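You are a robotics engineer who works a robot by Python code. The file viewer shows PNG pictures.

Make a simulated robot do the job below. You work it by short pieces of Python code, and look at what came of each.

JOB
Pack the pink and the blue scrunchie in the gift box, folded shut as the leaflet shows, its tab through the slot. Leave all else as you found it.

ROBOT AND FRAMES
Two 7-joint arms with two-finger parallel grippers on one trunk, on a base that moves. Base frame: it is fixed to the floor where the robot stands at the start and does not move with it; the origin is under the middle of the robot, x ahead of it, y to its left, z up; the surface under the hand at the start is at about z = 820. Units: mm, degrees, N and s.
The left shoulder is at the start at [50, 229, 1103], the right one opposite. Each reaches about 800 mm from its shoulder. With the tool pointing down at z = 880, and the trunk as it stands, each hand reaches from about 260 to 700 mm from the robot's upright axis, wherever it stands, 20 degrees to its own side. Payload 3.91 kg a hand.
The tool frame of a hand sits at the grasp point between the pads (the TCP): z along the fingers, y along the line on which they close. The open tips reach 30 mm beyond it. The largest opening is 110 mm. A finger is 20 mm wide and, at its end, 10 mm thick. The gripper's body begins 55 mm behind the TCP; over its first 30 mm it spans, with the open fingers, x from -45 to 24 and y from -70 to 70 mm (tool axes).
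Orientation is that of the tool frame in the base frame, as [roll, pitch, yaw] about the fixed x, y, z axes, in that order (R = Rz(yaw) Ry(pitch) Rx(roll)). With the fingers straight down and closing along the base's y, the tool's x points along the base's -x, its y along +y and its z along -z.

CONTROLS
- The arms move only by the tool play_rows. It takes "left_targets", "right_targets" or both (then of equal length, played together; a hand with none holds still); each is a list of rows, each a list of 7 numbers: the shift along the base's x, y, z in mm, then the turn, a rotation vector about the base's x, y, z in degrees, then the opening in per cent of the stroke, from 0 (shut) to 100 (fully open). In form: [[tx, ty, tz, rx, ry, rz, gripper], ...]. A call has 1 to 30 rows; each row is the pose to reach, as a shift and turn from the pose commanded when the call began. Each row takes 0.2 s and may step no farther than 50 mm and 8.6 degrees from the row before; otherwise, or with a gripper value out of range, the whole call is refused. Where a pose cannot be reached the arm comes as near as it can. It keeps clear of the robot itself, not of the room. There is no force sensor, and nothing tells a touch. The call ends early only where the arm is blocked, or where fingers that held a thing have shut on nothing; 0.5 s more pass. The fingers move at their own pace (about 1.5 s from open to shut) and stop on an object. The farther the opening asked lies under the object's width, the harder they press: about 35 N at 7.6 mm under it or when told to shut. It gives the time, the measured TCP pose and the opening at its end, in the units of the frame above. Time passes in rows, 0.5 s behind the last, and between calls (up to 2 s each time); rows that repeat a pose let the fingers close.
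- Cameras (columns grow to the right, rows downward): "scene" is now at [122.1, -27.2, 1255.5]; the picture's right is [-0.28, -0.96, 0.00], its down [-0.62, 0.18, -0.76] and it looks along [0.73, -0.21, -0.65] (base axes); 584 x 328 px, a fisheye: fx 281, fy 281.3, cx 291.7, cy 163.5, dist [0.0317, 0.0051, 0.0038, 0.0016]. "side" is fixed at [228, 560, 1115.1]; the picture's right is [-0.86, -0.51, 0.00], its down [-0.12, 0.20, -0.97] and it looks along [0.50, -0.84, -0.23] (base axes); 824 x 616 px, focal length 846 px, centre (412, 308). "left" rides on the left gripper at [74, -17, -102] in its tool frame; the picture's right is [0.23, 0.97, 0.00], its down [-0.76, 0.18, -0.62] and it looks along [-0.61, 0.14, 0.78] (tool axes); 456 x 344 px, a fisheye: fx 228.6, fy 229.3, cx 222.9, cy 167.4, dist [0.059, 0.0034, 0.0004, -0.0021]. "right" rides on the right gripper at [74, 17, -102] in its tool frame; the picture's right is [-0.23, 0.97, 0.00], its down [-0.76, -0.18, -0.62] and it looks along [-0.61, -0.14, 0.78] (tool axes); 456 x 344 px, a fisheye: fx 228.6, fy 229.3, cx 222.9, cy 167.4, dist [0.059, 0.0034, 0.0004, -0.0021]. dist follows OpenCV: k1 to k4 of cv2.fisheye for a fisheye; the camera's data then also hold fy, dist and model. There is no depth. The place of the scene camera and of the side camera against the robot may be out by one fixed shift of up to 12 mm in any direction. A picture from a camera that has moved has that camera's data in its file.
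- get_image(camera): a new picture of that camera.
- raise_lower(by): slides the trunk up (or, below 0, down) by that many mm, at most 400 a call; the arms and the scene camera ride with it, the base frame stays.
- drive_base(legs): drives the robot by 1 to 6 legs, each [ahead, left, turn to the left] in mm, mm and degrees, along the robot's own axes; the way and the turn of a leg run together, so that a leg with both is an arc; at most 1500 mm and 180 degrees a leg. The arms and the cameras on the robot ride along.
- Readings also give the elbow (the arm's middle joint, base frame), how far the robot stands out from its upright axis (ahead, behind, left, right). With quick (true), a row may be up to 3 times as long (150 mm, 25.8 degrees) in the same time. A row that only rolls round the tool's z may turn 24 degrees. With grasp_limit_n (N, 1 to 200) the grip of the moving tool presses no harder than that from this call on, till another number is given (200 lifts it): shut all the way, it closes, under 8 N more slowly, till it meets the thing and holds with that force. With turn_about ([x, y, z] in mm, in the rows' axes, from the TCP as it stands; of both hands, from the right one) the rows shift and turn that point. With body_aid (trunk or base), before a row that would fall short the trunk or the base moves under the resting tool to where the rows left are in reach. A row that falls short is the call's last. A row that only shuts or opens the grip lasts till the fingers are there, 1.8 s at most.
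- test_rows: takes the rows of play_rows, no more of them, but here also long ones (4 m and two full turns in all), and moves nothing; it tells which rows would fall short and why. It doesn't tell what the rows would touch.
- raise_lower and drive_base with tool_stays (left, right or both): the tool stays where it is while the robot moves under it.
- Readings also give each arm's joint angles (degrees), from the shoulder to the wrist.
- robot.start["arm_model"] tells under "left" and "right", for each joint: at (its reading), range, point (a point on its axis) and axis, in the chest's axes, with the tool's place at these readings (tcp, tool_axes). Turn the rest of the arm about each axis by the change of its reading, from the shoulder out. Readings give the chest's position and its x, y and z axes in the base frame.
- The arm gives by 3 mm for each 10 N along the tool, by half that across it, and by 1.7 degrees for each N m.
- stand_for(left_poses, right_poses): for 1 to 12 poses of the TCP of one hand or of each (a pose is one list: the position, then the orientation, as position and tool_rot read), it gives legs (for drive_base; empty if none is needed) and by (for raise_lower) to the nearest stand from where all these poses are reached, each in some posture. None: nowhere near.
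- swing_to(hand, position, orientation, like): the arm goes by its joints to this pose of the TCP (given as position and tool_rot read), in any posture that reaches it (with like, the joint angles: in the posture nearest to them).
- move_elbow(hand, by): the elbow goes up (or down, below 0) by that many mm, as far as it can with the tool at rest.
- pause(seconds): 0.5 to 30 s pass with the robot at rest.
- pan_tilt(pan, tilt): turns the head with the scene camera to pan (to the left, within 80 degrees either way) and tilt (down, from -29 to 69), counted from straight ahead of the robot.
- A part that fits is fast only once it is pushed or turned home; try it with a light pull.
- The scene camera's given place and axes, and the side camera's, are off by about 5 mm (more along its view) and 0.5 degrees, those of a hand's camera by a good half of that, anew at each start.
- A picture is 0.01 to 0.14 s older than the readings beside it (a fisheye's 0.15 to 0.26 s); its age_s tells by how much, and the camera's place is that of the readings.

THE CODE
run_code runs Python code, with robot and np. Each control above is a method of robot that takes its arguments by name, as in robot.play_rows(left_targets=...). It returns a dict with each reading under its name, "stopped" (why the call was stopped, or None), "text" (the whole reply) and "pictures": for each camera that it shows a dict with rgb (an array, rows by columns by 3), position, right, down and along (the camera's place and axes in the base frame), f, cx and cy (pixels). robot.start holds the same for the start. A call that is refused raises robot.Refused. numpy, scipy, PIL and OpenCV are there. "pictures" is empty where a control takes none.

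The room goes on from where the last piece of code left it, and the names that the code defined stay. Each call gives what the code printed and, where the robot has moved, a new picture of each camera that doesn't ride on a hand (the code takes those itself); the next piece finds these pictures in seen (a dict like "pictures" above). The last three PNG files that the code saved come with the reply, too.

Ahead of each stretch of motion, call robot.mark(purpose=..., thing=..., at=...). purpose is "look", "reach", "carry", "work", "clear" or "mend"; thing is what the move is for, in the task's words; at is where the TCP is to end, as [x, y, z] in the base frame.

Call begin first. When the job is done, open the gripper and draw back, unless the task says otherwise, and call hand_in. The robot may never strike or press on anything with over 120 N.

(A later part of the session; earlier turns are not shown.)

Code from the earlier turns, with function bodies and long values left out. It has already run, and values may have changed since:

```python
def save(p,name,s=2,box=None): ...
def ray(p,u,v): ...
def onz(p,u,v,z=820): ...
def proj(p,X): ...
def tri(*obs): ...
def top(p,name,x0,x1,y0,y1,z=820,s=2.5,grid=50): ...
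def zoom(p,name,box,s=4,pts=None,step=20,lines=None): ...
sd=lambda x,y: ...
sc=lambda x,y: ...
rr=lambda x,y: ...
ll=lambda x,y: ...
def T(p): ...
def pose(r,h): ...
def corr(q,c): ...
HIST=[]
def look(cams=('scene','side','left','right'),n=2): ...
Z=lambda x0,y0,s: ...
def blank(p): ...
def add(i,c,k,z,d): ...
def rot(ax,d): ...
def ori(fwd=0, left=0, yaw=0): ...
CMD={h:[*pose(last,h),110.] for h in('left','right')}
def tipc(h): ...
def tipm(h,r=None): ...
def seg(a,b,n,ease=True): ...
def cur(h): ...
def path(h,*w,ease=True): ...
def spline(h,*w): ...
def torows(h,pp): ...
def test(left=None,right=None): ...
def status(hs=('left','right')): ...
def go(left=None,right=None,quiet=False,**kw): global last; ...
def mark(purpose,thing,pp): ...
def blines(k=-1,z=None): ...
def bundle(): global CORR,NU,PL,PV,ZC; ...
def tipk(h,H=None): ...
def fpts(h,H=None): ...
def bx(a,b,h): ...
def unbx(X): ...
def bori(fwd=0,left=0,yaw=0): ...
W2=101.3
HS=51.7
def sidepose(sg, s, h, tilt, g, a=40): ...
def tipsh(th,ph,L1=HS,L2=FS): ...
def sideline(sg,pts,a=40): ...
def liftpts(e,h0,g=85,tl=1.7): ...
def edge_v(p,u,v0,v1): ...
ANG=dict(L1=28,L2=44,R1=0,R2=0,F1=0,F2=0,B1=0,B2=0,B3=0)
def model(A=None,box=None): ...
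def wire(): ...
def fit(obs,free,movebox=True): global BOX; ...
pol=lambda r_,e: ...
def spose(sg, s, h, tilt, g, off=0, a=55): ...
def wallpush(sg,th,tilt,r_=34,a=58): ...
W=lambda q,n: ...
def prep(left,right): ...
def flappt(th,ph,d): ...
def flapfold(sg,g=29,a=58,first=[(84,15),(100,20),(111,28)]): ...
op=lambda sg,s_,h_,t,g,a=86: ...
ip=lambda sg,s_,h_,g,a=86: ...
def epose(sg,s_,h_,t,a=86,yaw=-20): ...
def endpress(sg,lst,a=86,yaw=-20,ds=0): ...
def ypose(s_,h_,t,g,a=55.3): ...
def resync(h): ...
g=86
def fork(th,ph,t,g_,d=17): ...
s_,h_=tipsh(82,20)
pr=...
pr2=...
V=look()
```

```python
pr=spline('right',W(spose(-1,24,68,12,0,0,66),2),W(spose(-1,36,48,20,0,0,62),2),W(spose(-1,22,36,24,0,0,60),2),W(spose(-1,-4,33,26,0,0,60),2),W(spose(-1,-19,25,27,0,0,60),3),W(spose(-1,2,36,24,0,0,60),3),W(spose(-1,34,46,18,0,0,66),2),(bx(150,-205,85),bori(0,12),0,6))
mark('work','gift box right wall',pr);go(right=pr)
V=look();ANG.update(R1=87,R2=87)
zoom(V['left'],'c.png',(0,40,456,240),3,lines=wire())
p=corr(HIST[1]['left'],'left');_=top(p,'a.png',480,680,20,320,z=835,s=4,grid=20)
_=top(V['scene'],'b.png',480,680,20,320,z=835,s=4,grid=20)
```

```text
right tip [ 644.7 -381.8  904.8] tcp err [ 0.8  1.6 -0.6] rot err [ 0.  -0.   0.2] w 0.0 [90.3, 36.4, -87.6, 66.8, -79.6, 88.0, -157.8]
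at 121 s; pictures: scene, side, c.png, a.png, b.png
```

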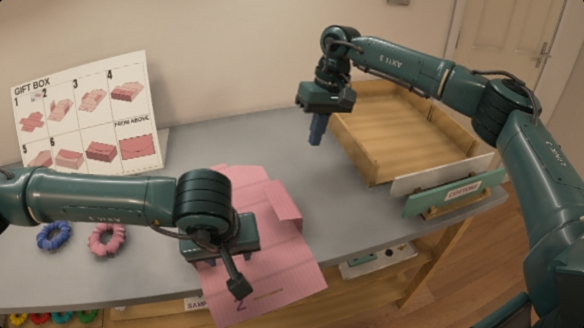

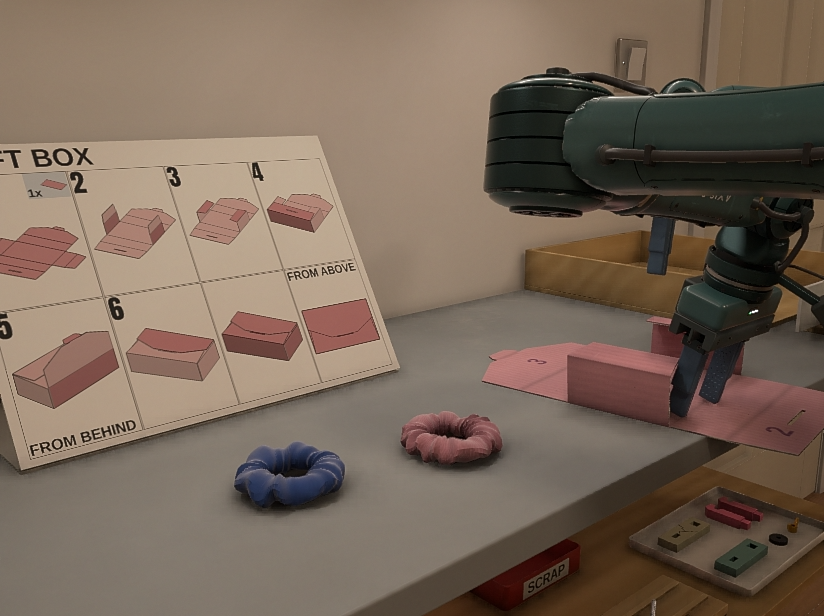

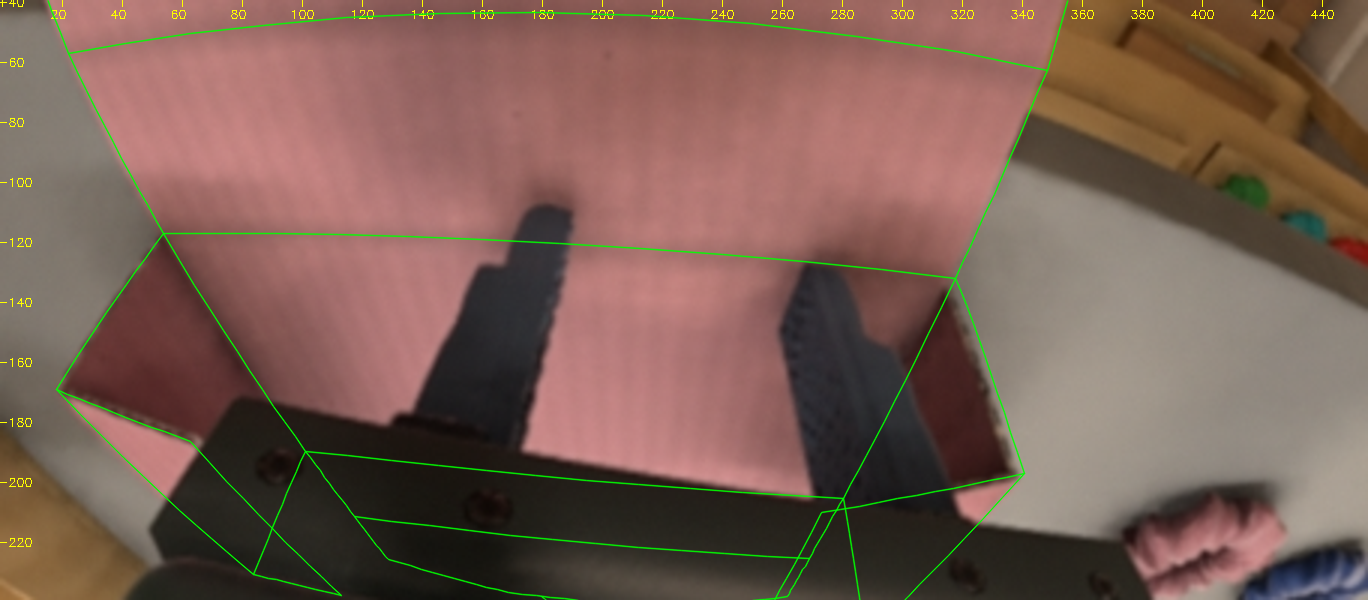

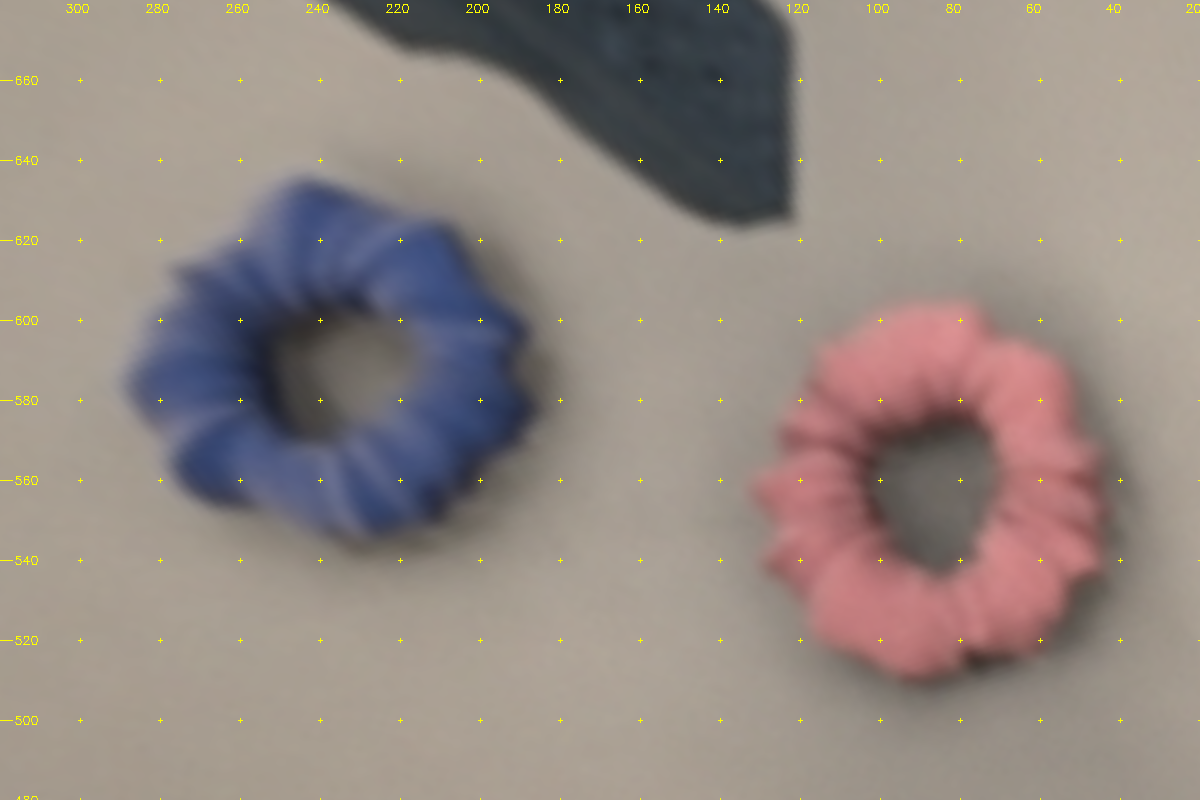

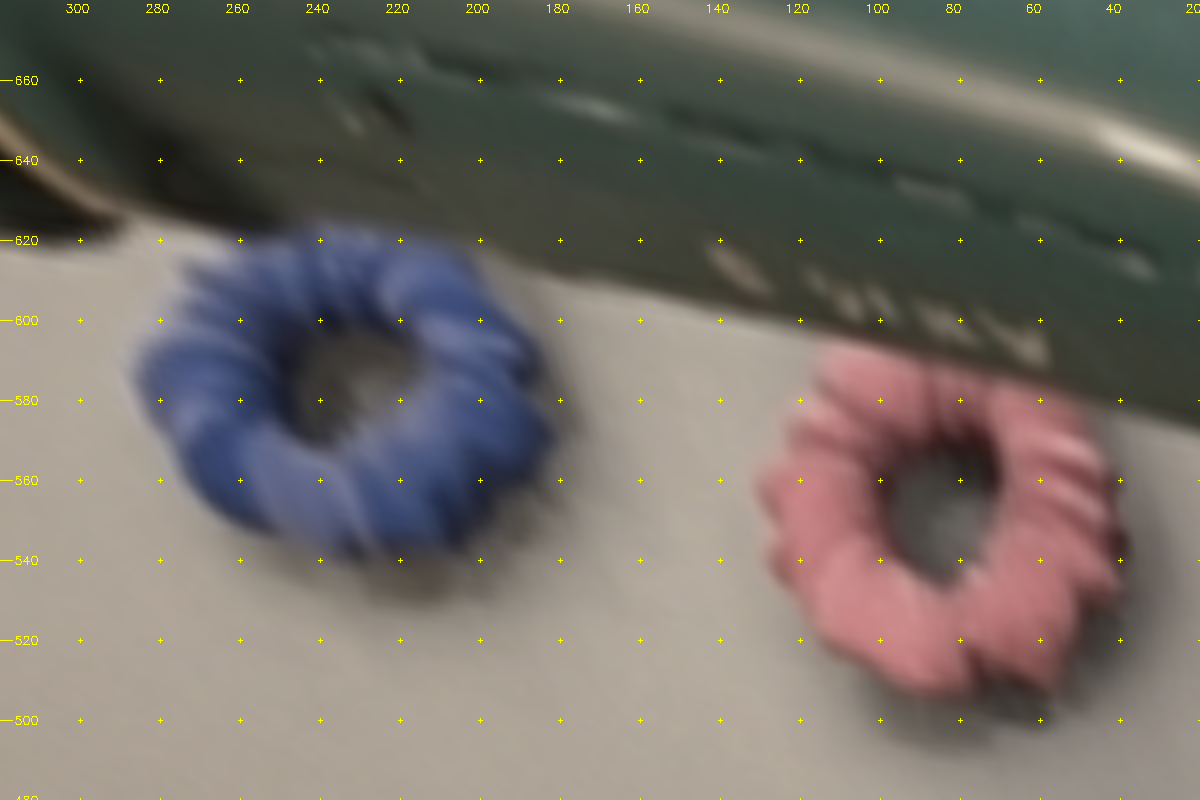

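```python
pl=spline('left',(tipc('left')+[-3,0,9],None,50,2),(bx(-28,36,30),None,52,2),(bx(-40,70,85),ori(10,0,14),62,3),([500,0,915],ori(2,0,60),100,6),([557,91,872],ori(0,0,90),110,5))
test(left=pl)
mark('reach','pink scrunchie',pl);go(left=pl)
V=look()
_=top(V['left'],'a.png',480,640,0,180,z=835,s=4,grid=20)
zoom(V['scene'],'b.png',(150,140,350,328),6,lines=wire())
print(tipk('left')[0])
```

```text
every row is in reach
left tip [555.1  89.8 871.9] tcp err [-2.  -1.2 -0.1] rot err [ 0.1 -0.1  0.1] w 109.7 [89.4, 50.5, -91.1, 96.1, -90.7, 88.5, -44.7]
[556.01153782  92.11886491 872.58040283]
at 125 s; pictures: scene, side, a.png, b.png
```

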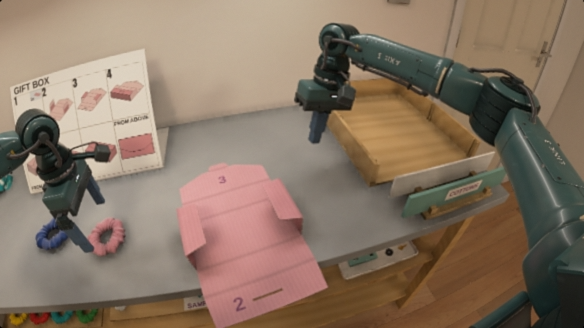

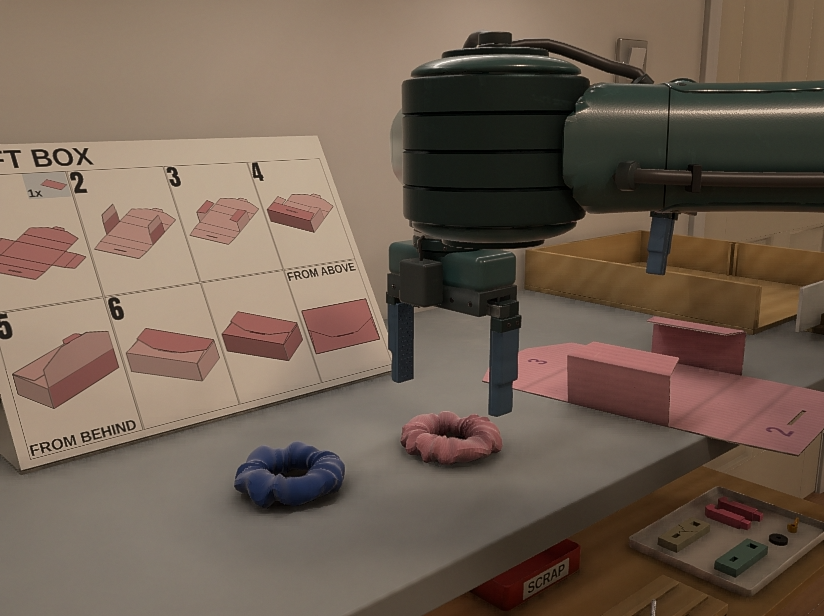

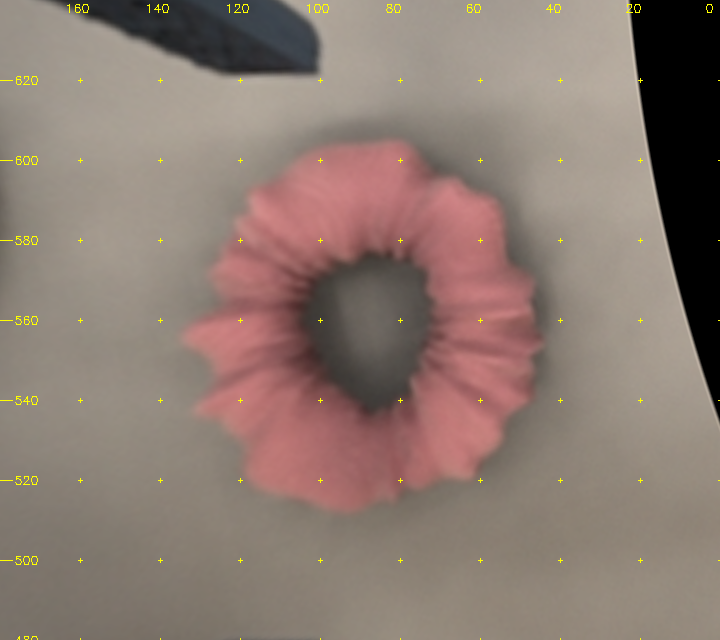

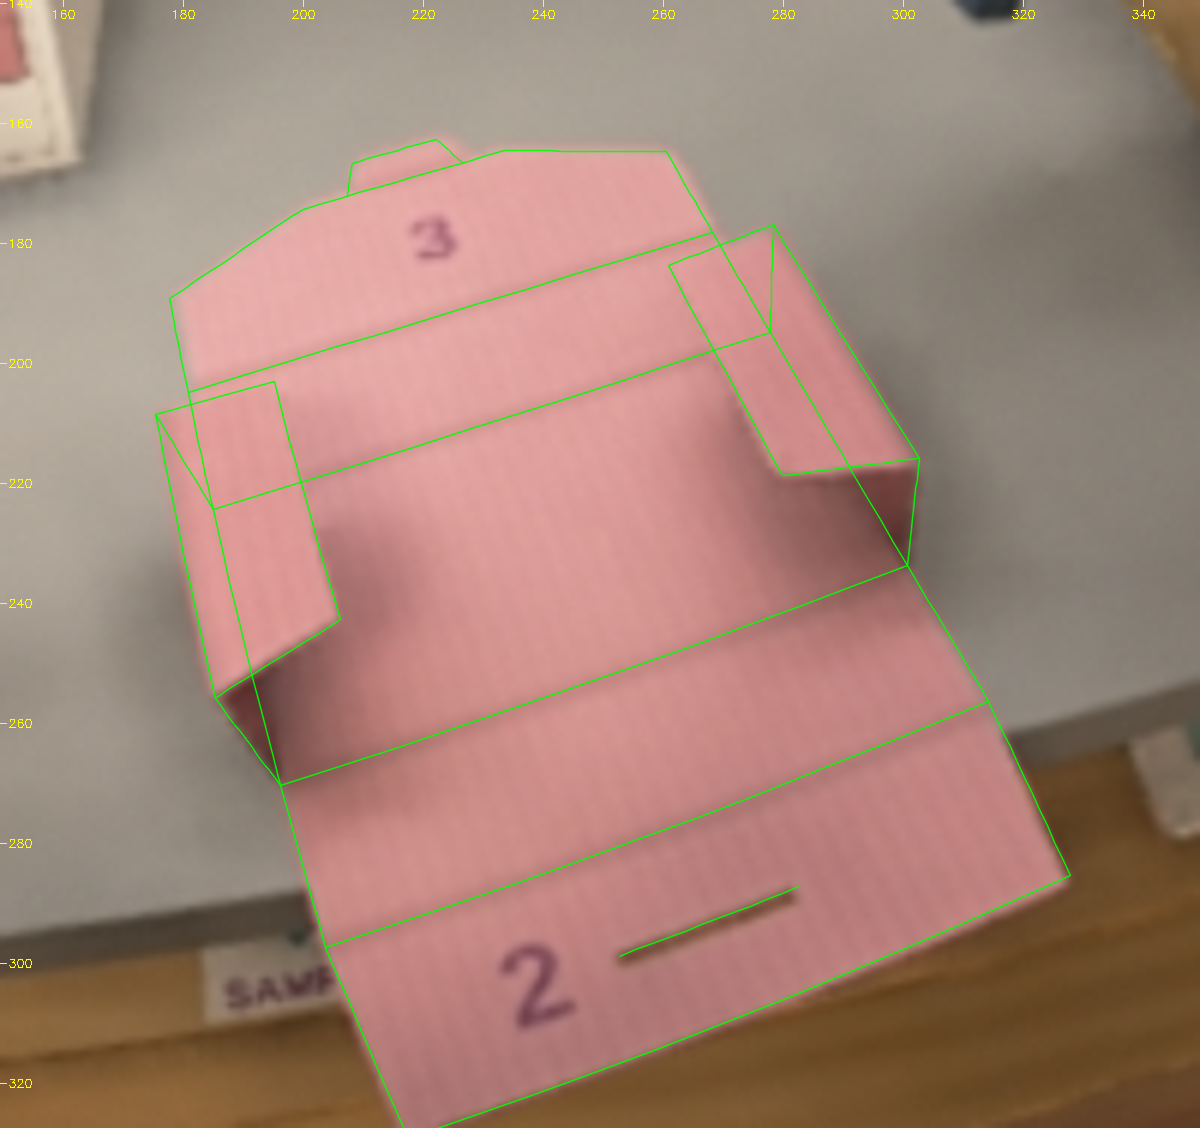

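```python
pl=path('left',([559.5,92,824.5],None,110,5),(None,None,70,1))
mark('reach','pink scrunchie',pl);go(left=pl,grasp_limit_n=8)
pl=path('left',([559.5,88,860],None,70,4))
mark('carry','pink scrunchie',pl);go(left=pl)
V=look()
_=top(V['left'],'a.png',480,640,0,180,z=870,s=4,grid=20)
zoom(V['side'],'b.png',(360,300,560,480),5)
```

```text
left tip [557.7  90.5 825.2] tcp err [-1.7 -1.5  0.7] rot err [-0.   0.2  0.1] w 69.3 [84.5, 49.4, -92.7, 94.0, -94.0, 83.5, -45.5]
left tip [560.1  87.6 859.7] tcp err [ 0.7 -0.4 -0.3] rot err [-0.   0.2  0.1] w 68.9 [87.6, 49.3, -90.7, 94.8, -91.6, 87.7, -44.8]
at 132 s; pictures: scene, side, a.png, b.png
```

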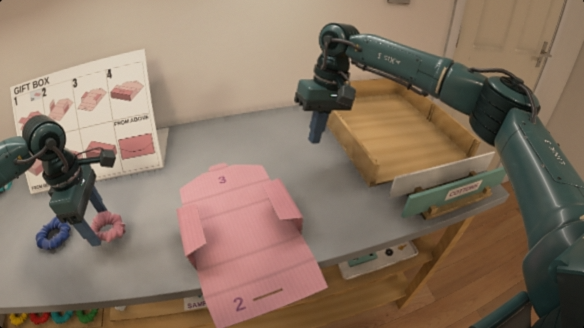

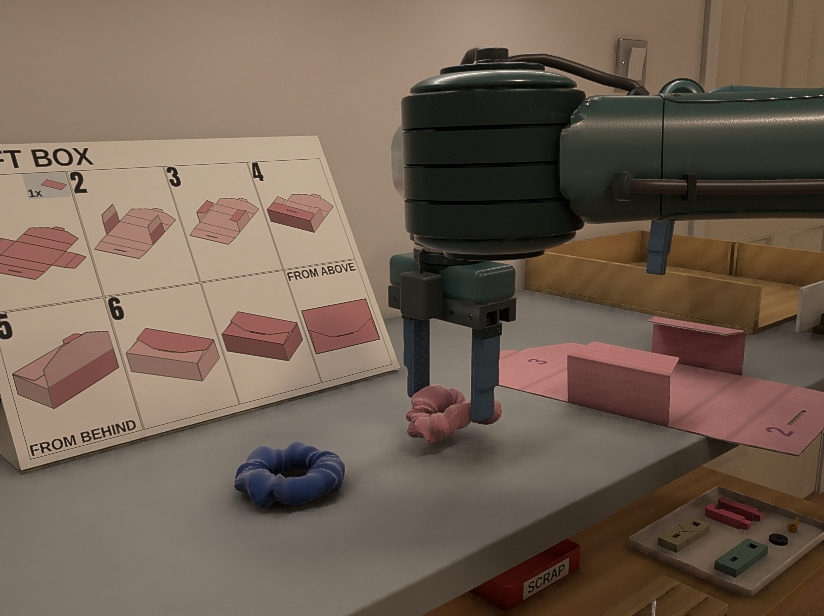

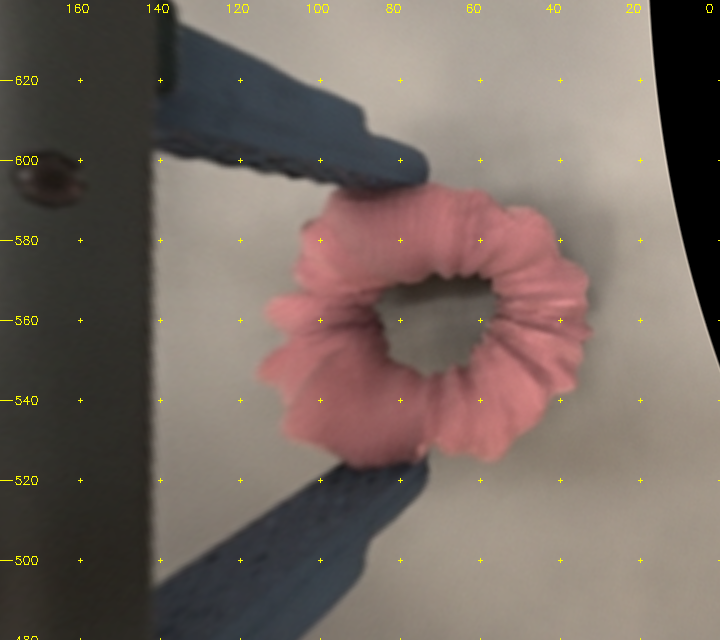

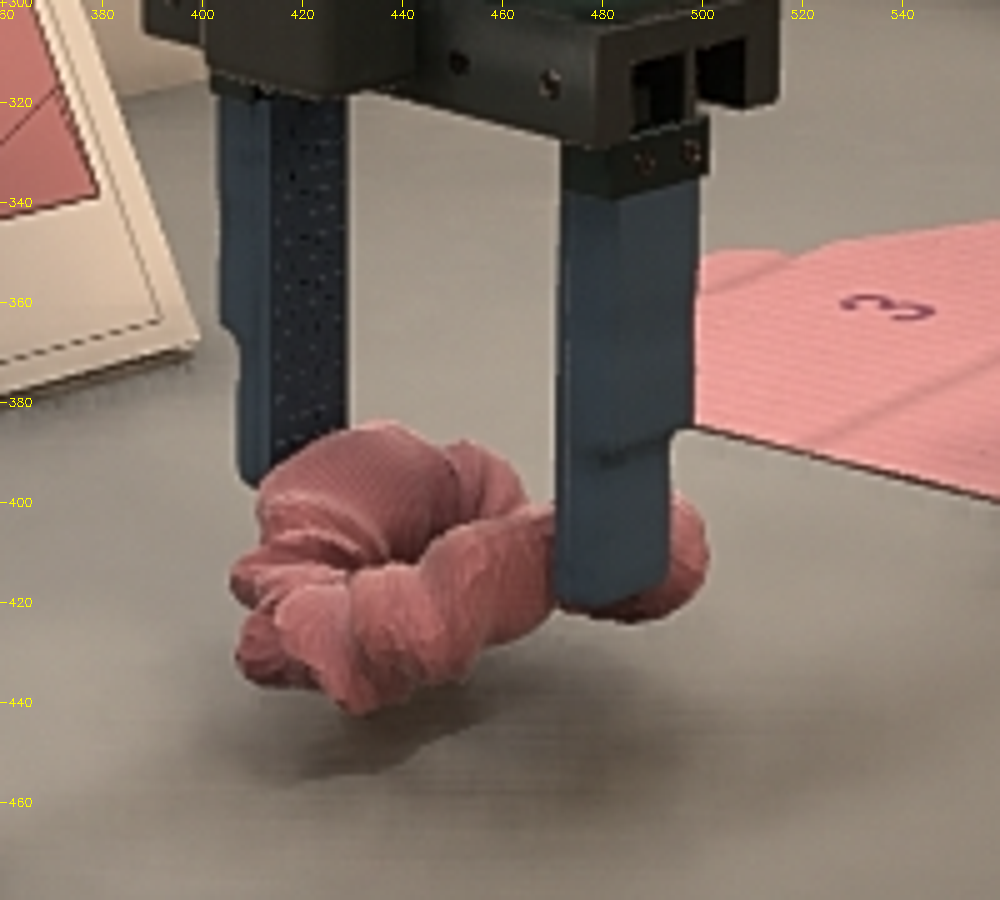

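```python
Mb=bori(0,0,90)
pl=spline('left',([552,50,905],ori(0,0,92),62,4),(bx(57,70,98),Mb,62,6),(bx(56,0,72),Mb,62,5),(bx(56,-2,30),Mb,62,3))
test(left=pl+[(bx(56,-46,5),Mb,62)])
mark('carry','pink scrunchie',pl);go(left=pl)
V=look()
zoom(V['left'],'a.png',(0,0,456,260),3,lines=wire())
```

```text
every row is in reach
left tip [ 519.3 -198.2  849.7] tcp err [-1.3 -1.6 -0.7] rot err [0.1 0.1 0. ] w 60.6 [87.5, 8.0, -92.9, 84.0, -92.1, 86.7, -5.6]
at 136 s; pictures: scene, side, a.png
```

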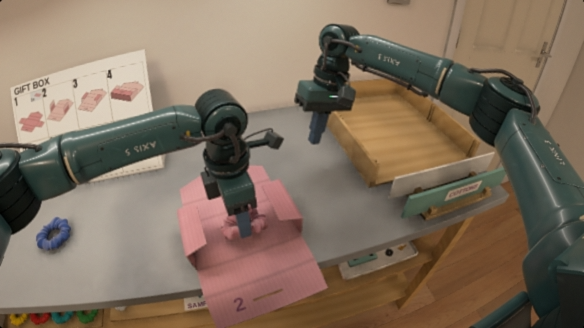

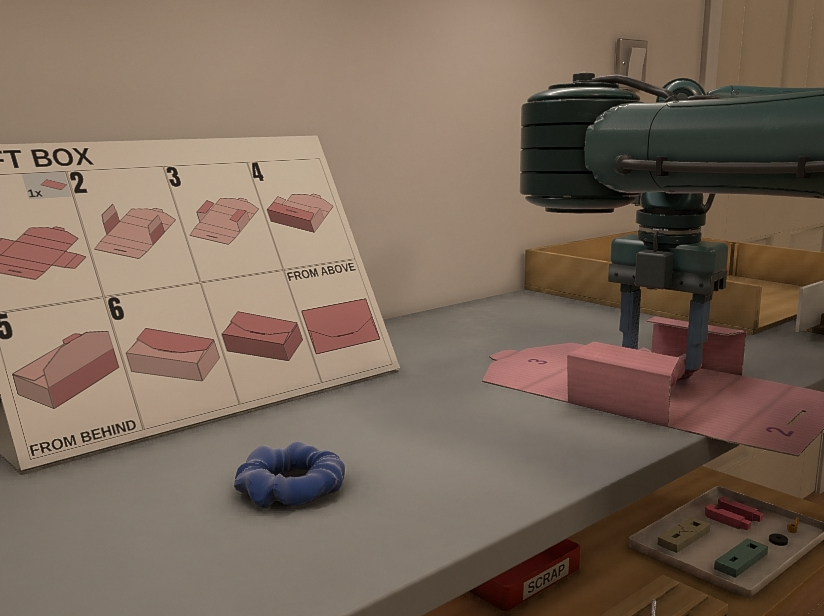

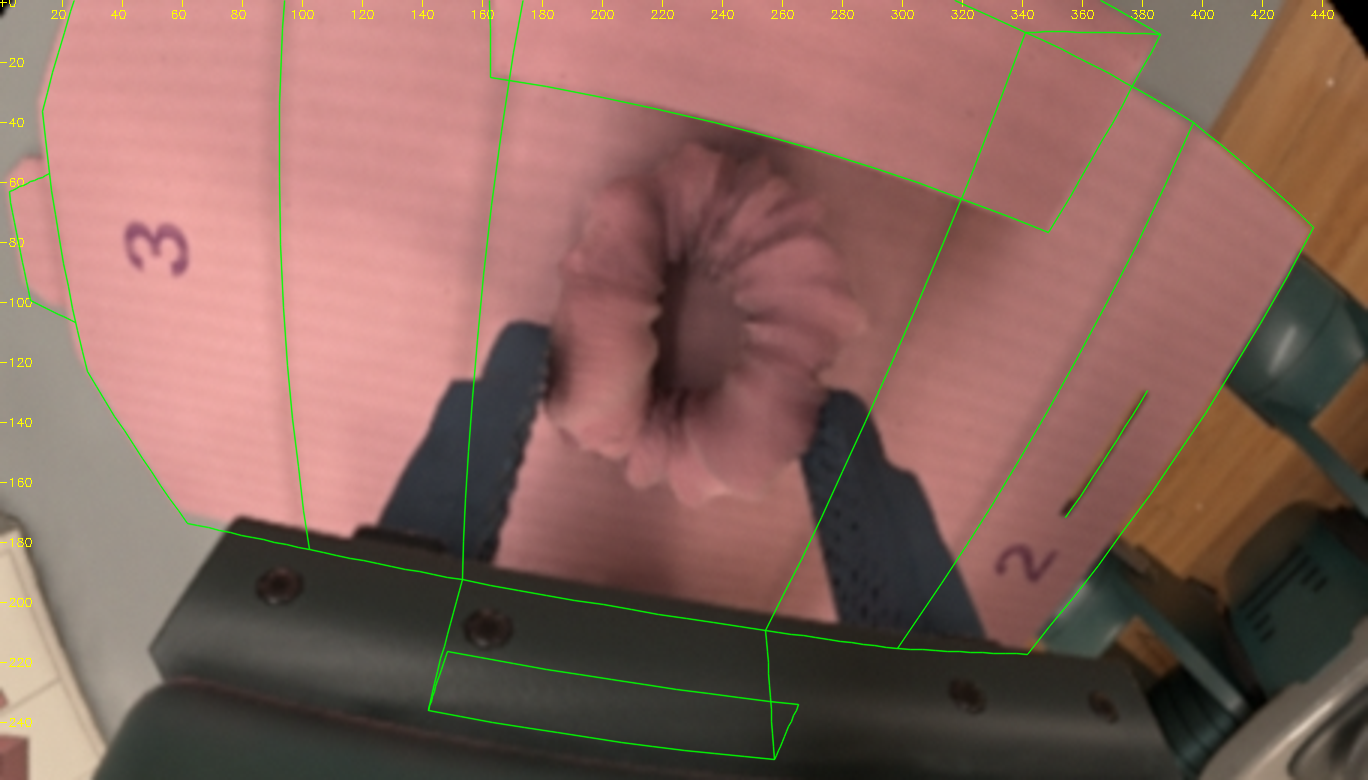

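```python
pl=spline('left',(bx(56,-20,17),Mb,62,3),(bx(56,-40,10),Mb,62,3),(bx(56,-43,5),Mb,62,2))
mark('carry','pink scrunchie',pl);go(left=pl)
pl=path('left',(None,None,104,1))
pl+=spline(pl[-1],(bx(56,-42,48),Mb,104,3),(bx(58,0,84),Mb,106,3),([555,-20,915],ori(0,0,70),110,6),([586,200,890],ori(0,0,12),110,8),([587,235,870],ori(0,0,0),110,3))
mark('clear','pink scrunchie',pl[:4]);go(left=pl[:4],quiet=True)
mark('reach','blue scrunchie',pl);go(left=pl[4:])
V=look()
_=top(V['left'],'a.png',500,680,140,330,z=835,s=4,grid=20)
zoom(V['scene'],'b.png',(150,140,350,328),6,lines=wire())
print(tipk('left')[0])
```

```text
left tip [ 526.5 -239.   824.6] tcp err [-0.2 -1.9 -0.8] rot err [0.2 0.1 0. ] w 60.7 [85.0, -0.2, -94.3, 74.2, -93.6, 84.7, -7.0]
left tip [585.8 235.7 870.3] tcp err [-1.1  0.7  0.3] rot err [ 0.   0.1 -0.3] w 110.0 [87.1, 58.3, -88.4, 78.0, -91.3, 89.0, -160.8]
[586.68526223 235.37346021 870.78440184]
at 144 s; pictures: scene, side, a.png, b.png
```

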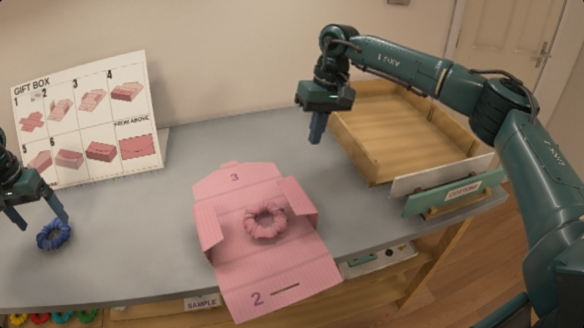

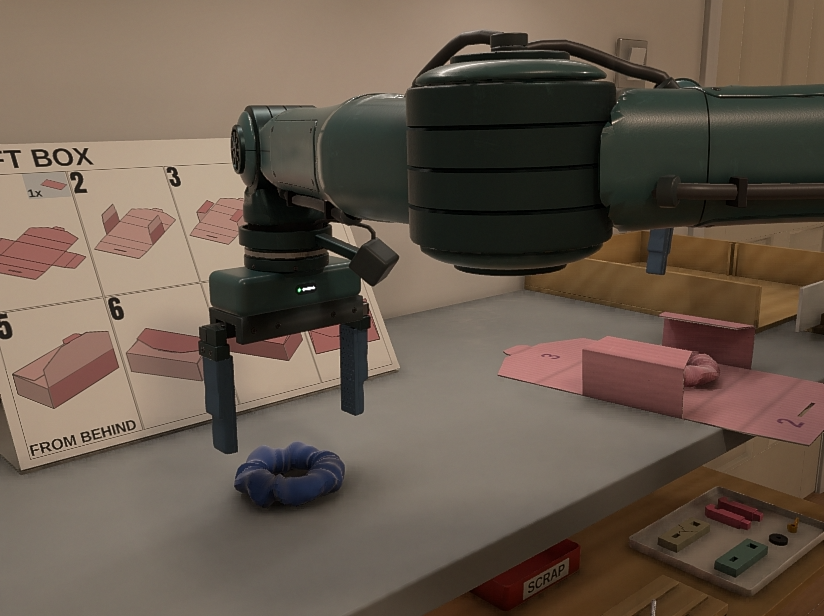

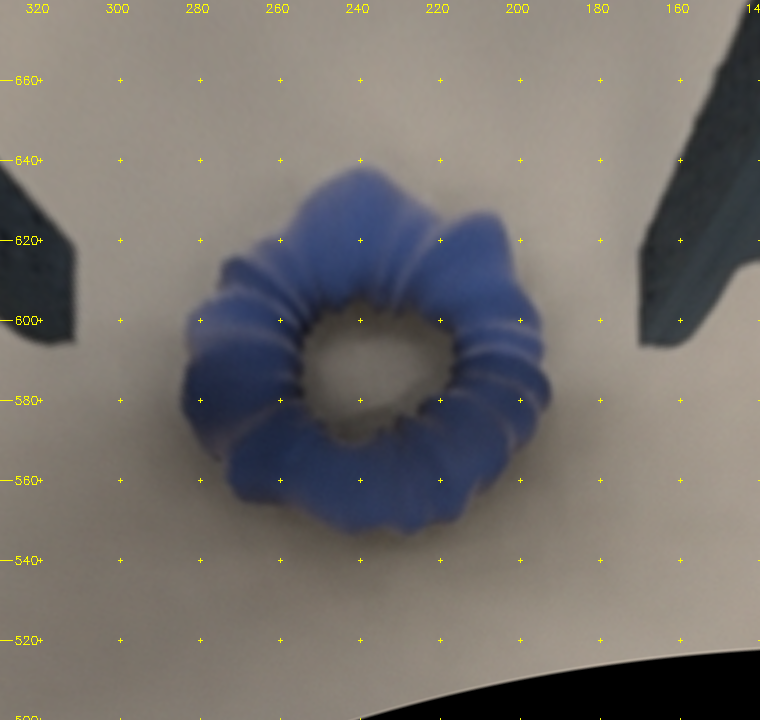

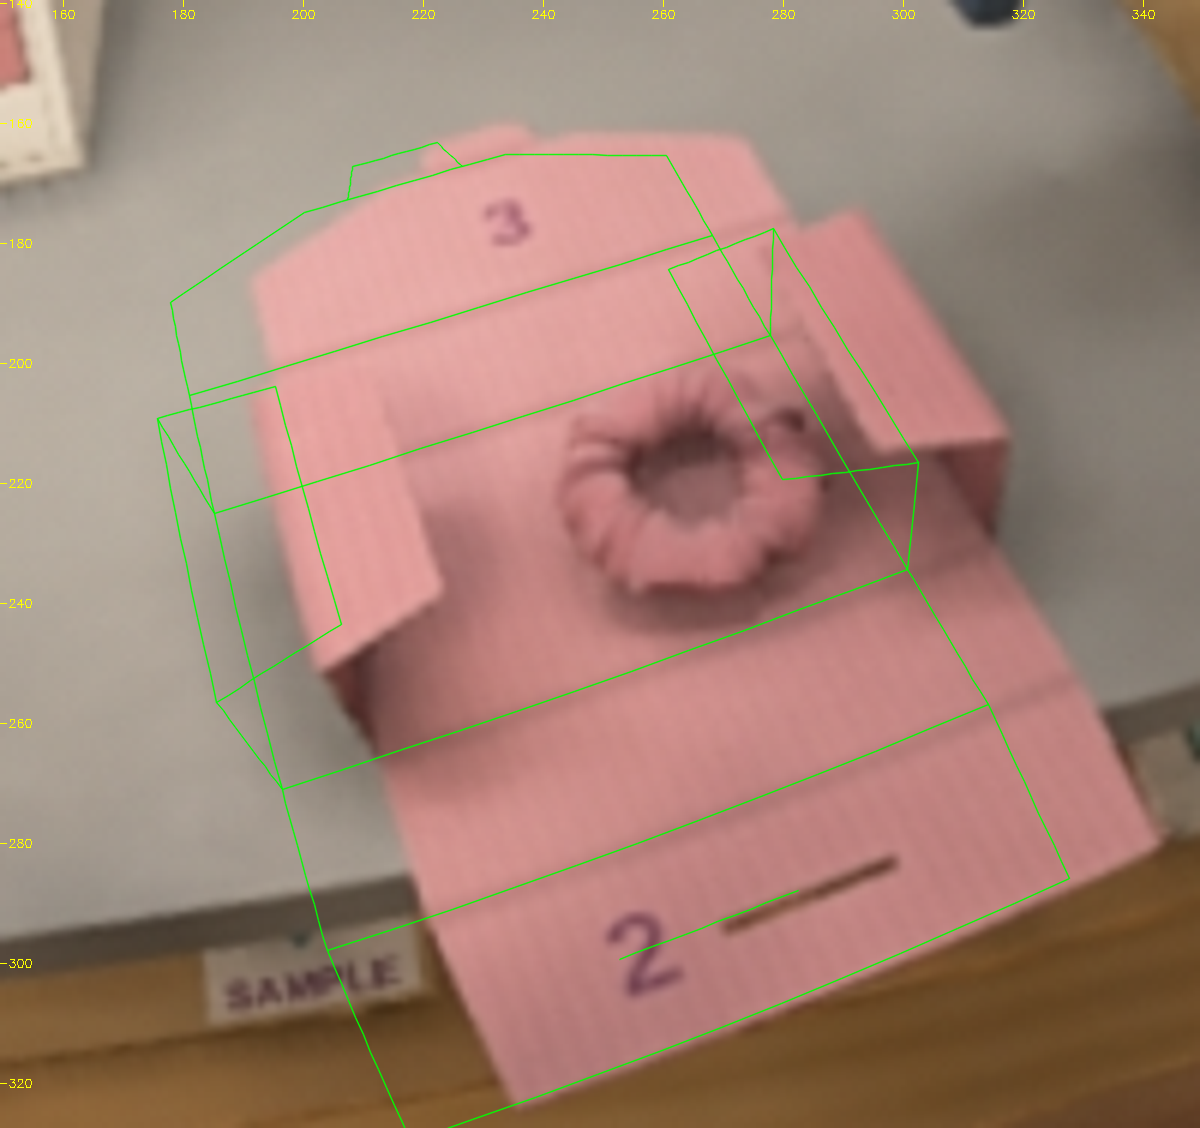

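```python
BOX=[466,-232,8.6]
fit([(V['scene'],Z(150,140,6),dict(Lid_l=(250,277),Lid_r=(742,137),F_r=(1163,841),F_l=(518,1109),B_fr=(994,546),Rw_f=(1009,438),Rf_f=(880,452),Lw_f=(320,672),Lf_f=(444,594),Rw_b=(859,208))),(V['side'],Z(0,0,1),dict(Lid_l=(498.5,375.5),B_bl=(582.5,395.5),B_fl=(682.5,416.5),F_l=(811,445)))],['L1','L2','R1','R2','F2'])
print([unbx(onz(V['scene'],*Z(150,140,6)(*p),836)).round(0) for p in((558,500),(822,465),(688,478))])
pr=spline('right',(bx(95,-70,82),bori(0,4),0,5),(bx(60,38,62),bori(),0,6),(bx(57,40,22),bori(),0,3),(bx(57,28,8),bori(),0,2),(bx(57,-4,8),bori(),0,5))
pl=path('left',([588,237.5,824.5],None,110,6))
test(right=pr)
mark('mend','pink scrunchie',pr);go(left=pl,right=pr)
V=look()
zoom(V['right'],'a.png',(0,0,456,260),3,lines=wire())
```

```text
[ 467.3 -232.9    8.2] {'L1': 84.7, 'L2': 85.1, 'R1': 87.8, 'R2': 85.5, 'F1': 0.0, 'F2': 0.4, 'B1': 0.0, 'B2': 0.0, 'B3': 0.0}
{'0Lid_l': (-0.2, 0.7), '0Lid_r': (-0.0, 0.1), '0F_r': (0.1, 0.3), '0F_l': (-0.2, -0.0), '0B_fr': (0.2, -0.6), '0Rw_f': (0.3, -0.3), '0Rf_f': (-0.2, -0.0), '0Lw_f': (-0.0, 0.2), '0Lf_f': (0.0, -0.0), '0Rw_b': (-0.2, 0.0), '1Lid_l': (-0.2, -0.6), '1B_bl': (0.2, -0.9), '1B_fl': (1.2, 1.7), '1F_l': (-1.1, -0.1)}
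[array([61., 23., 16.]), array([ 41., -59.,  16.]), array([ 53., -18.,  16.])]
every row is in reach
left tip [587.7 236.9 825.4] tcp err [-0.3 -0.6  0.9] rot err [ 0.   0.1 -0.1] w 110.0 [84.5, 57.5, -92.1, 76.3, -91.2, 82.9, -161.5]
right tip [ 525.  -226.3  826.8] tcp err [ 0.7  2.3 -1.6] rot err [ 0.2 -0.1 -0.1] w 0.0 [88.1, 24.2, -97.2, 95.4, -92.6, 81.9, -116.2]
at 149 s; pictures: scene, side, a.png
```

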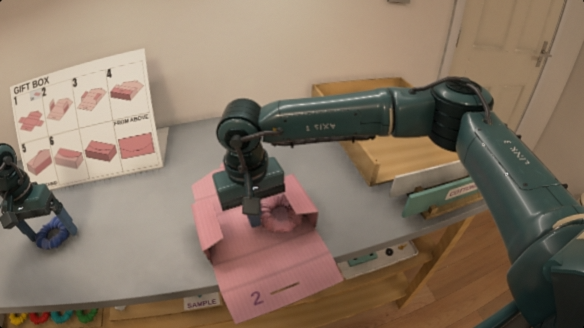

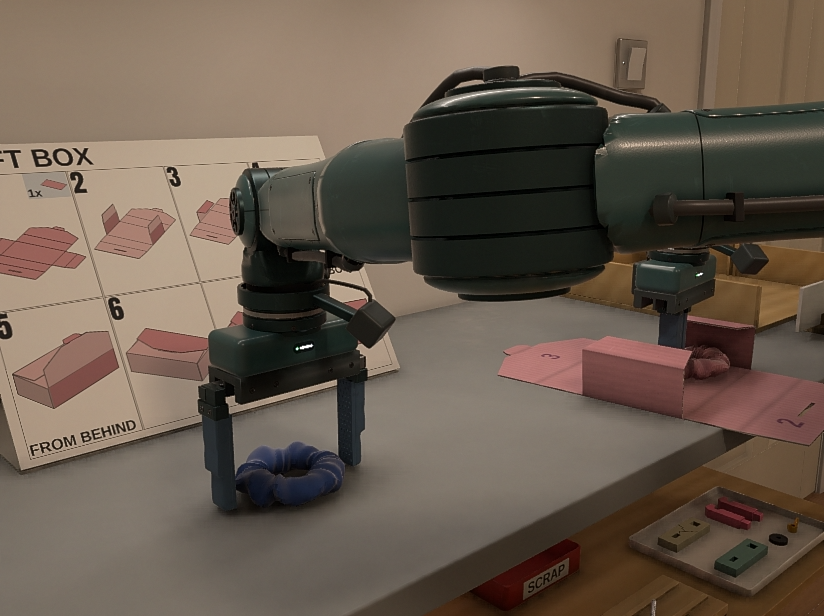

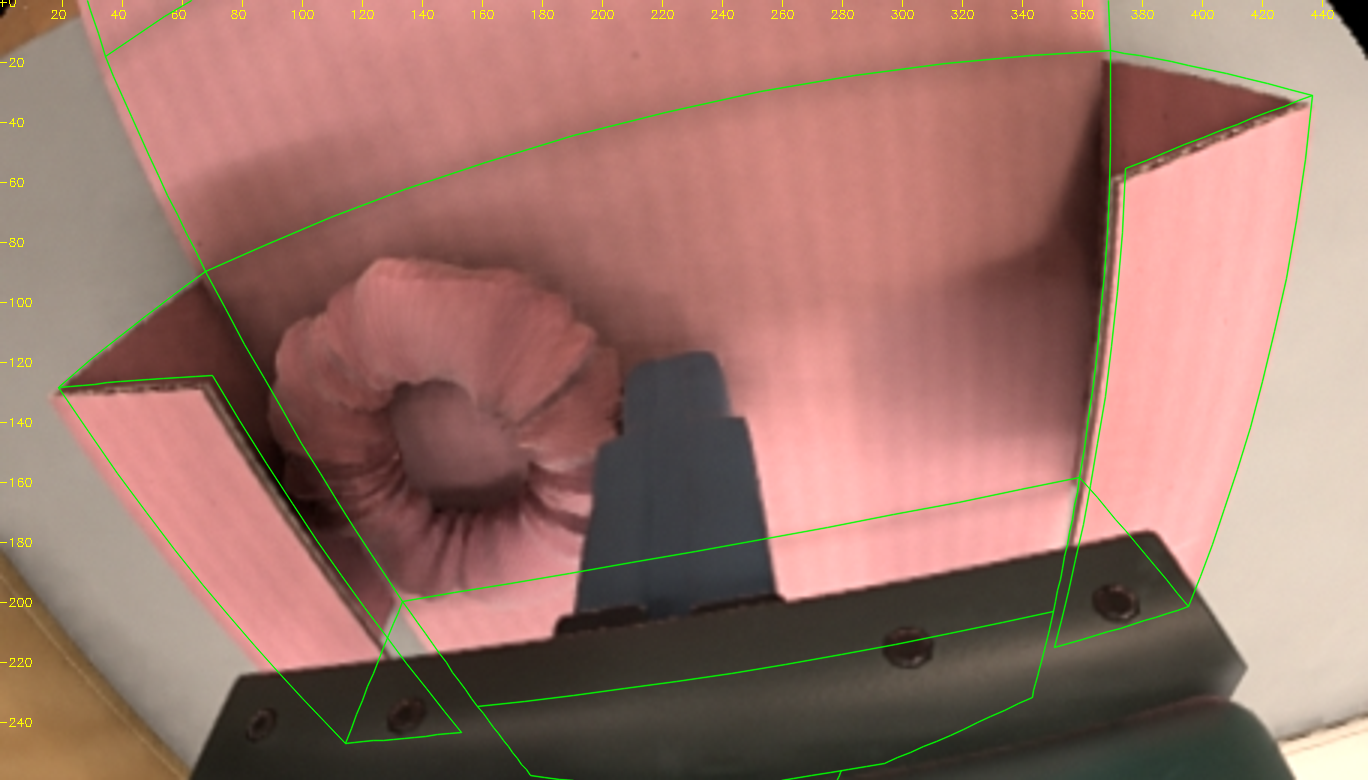

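```python
V=look()
status()
print(CMD.keys() if hasattr(CMD,'keys') else CMD)
print(tipc('left'),tipc('right'))
from PIL import Image
for k in V: print(k,V[k]['rgb'].shape)
import inspect
```

```text
left tip [587.7 236.9 825.4] tcp err [-0.3 -0.6  0.9] rot err [ 0.   0.1 -0.1] w 110.0 [84.5, 57.5, -92.1, 76.3, -91.2, 82.9, -161.5]
right tip [ 525.  -226.3  826.8] tcp err [ 0.7  2.3 -1.6] rot err [ 0.2 -0.1 -0.1] w 0.0 [88.1, 24.2, -97.2, 95.4, -92.6, 81.9, -116.2]
dict_keys(['left', 'right'])
[588.  237.5 824.5] [ 524.2865911  -228.76035313  828.4       ]
scene (328, 584, 3)
side (616, 824, 3)
left (344, 456, 3)
right (344, 456, 3)
at 149 s; pictures: none, as the robot has not moved
```

```python
zoom(V['scene'],'a.png',(0,0,584,328),2.5,lines=wire())
zoom(V['side'],'b.png',(0,0,824,616),1.6)
Image.fromarray(np.hstack([V['left']['rgb'],V['right']['rgb']])).resize((1824,688),Image.BICUBIC).save('c.png')
print(ANG,BOX)
```

```text
{'L1': 84.7, 'L2': 85.1, 'R1': 87.8, 'R2': 85.5, 'F1': 0.0, 'F2': 0.4, 'B1': 0.0, 'B2': 0.0, 'B3': 0.0} [np.float64(467.2978466567823), np.float64(-232.91763676985838), np.float64(8.18646669980744)]
at 149 s; pictures: a.png, b.png, c.png
```

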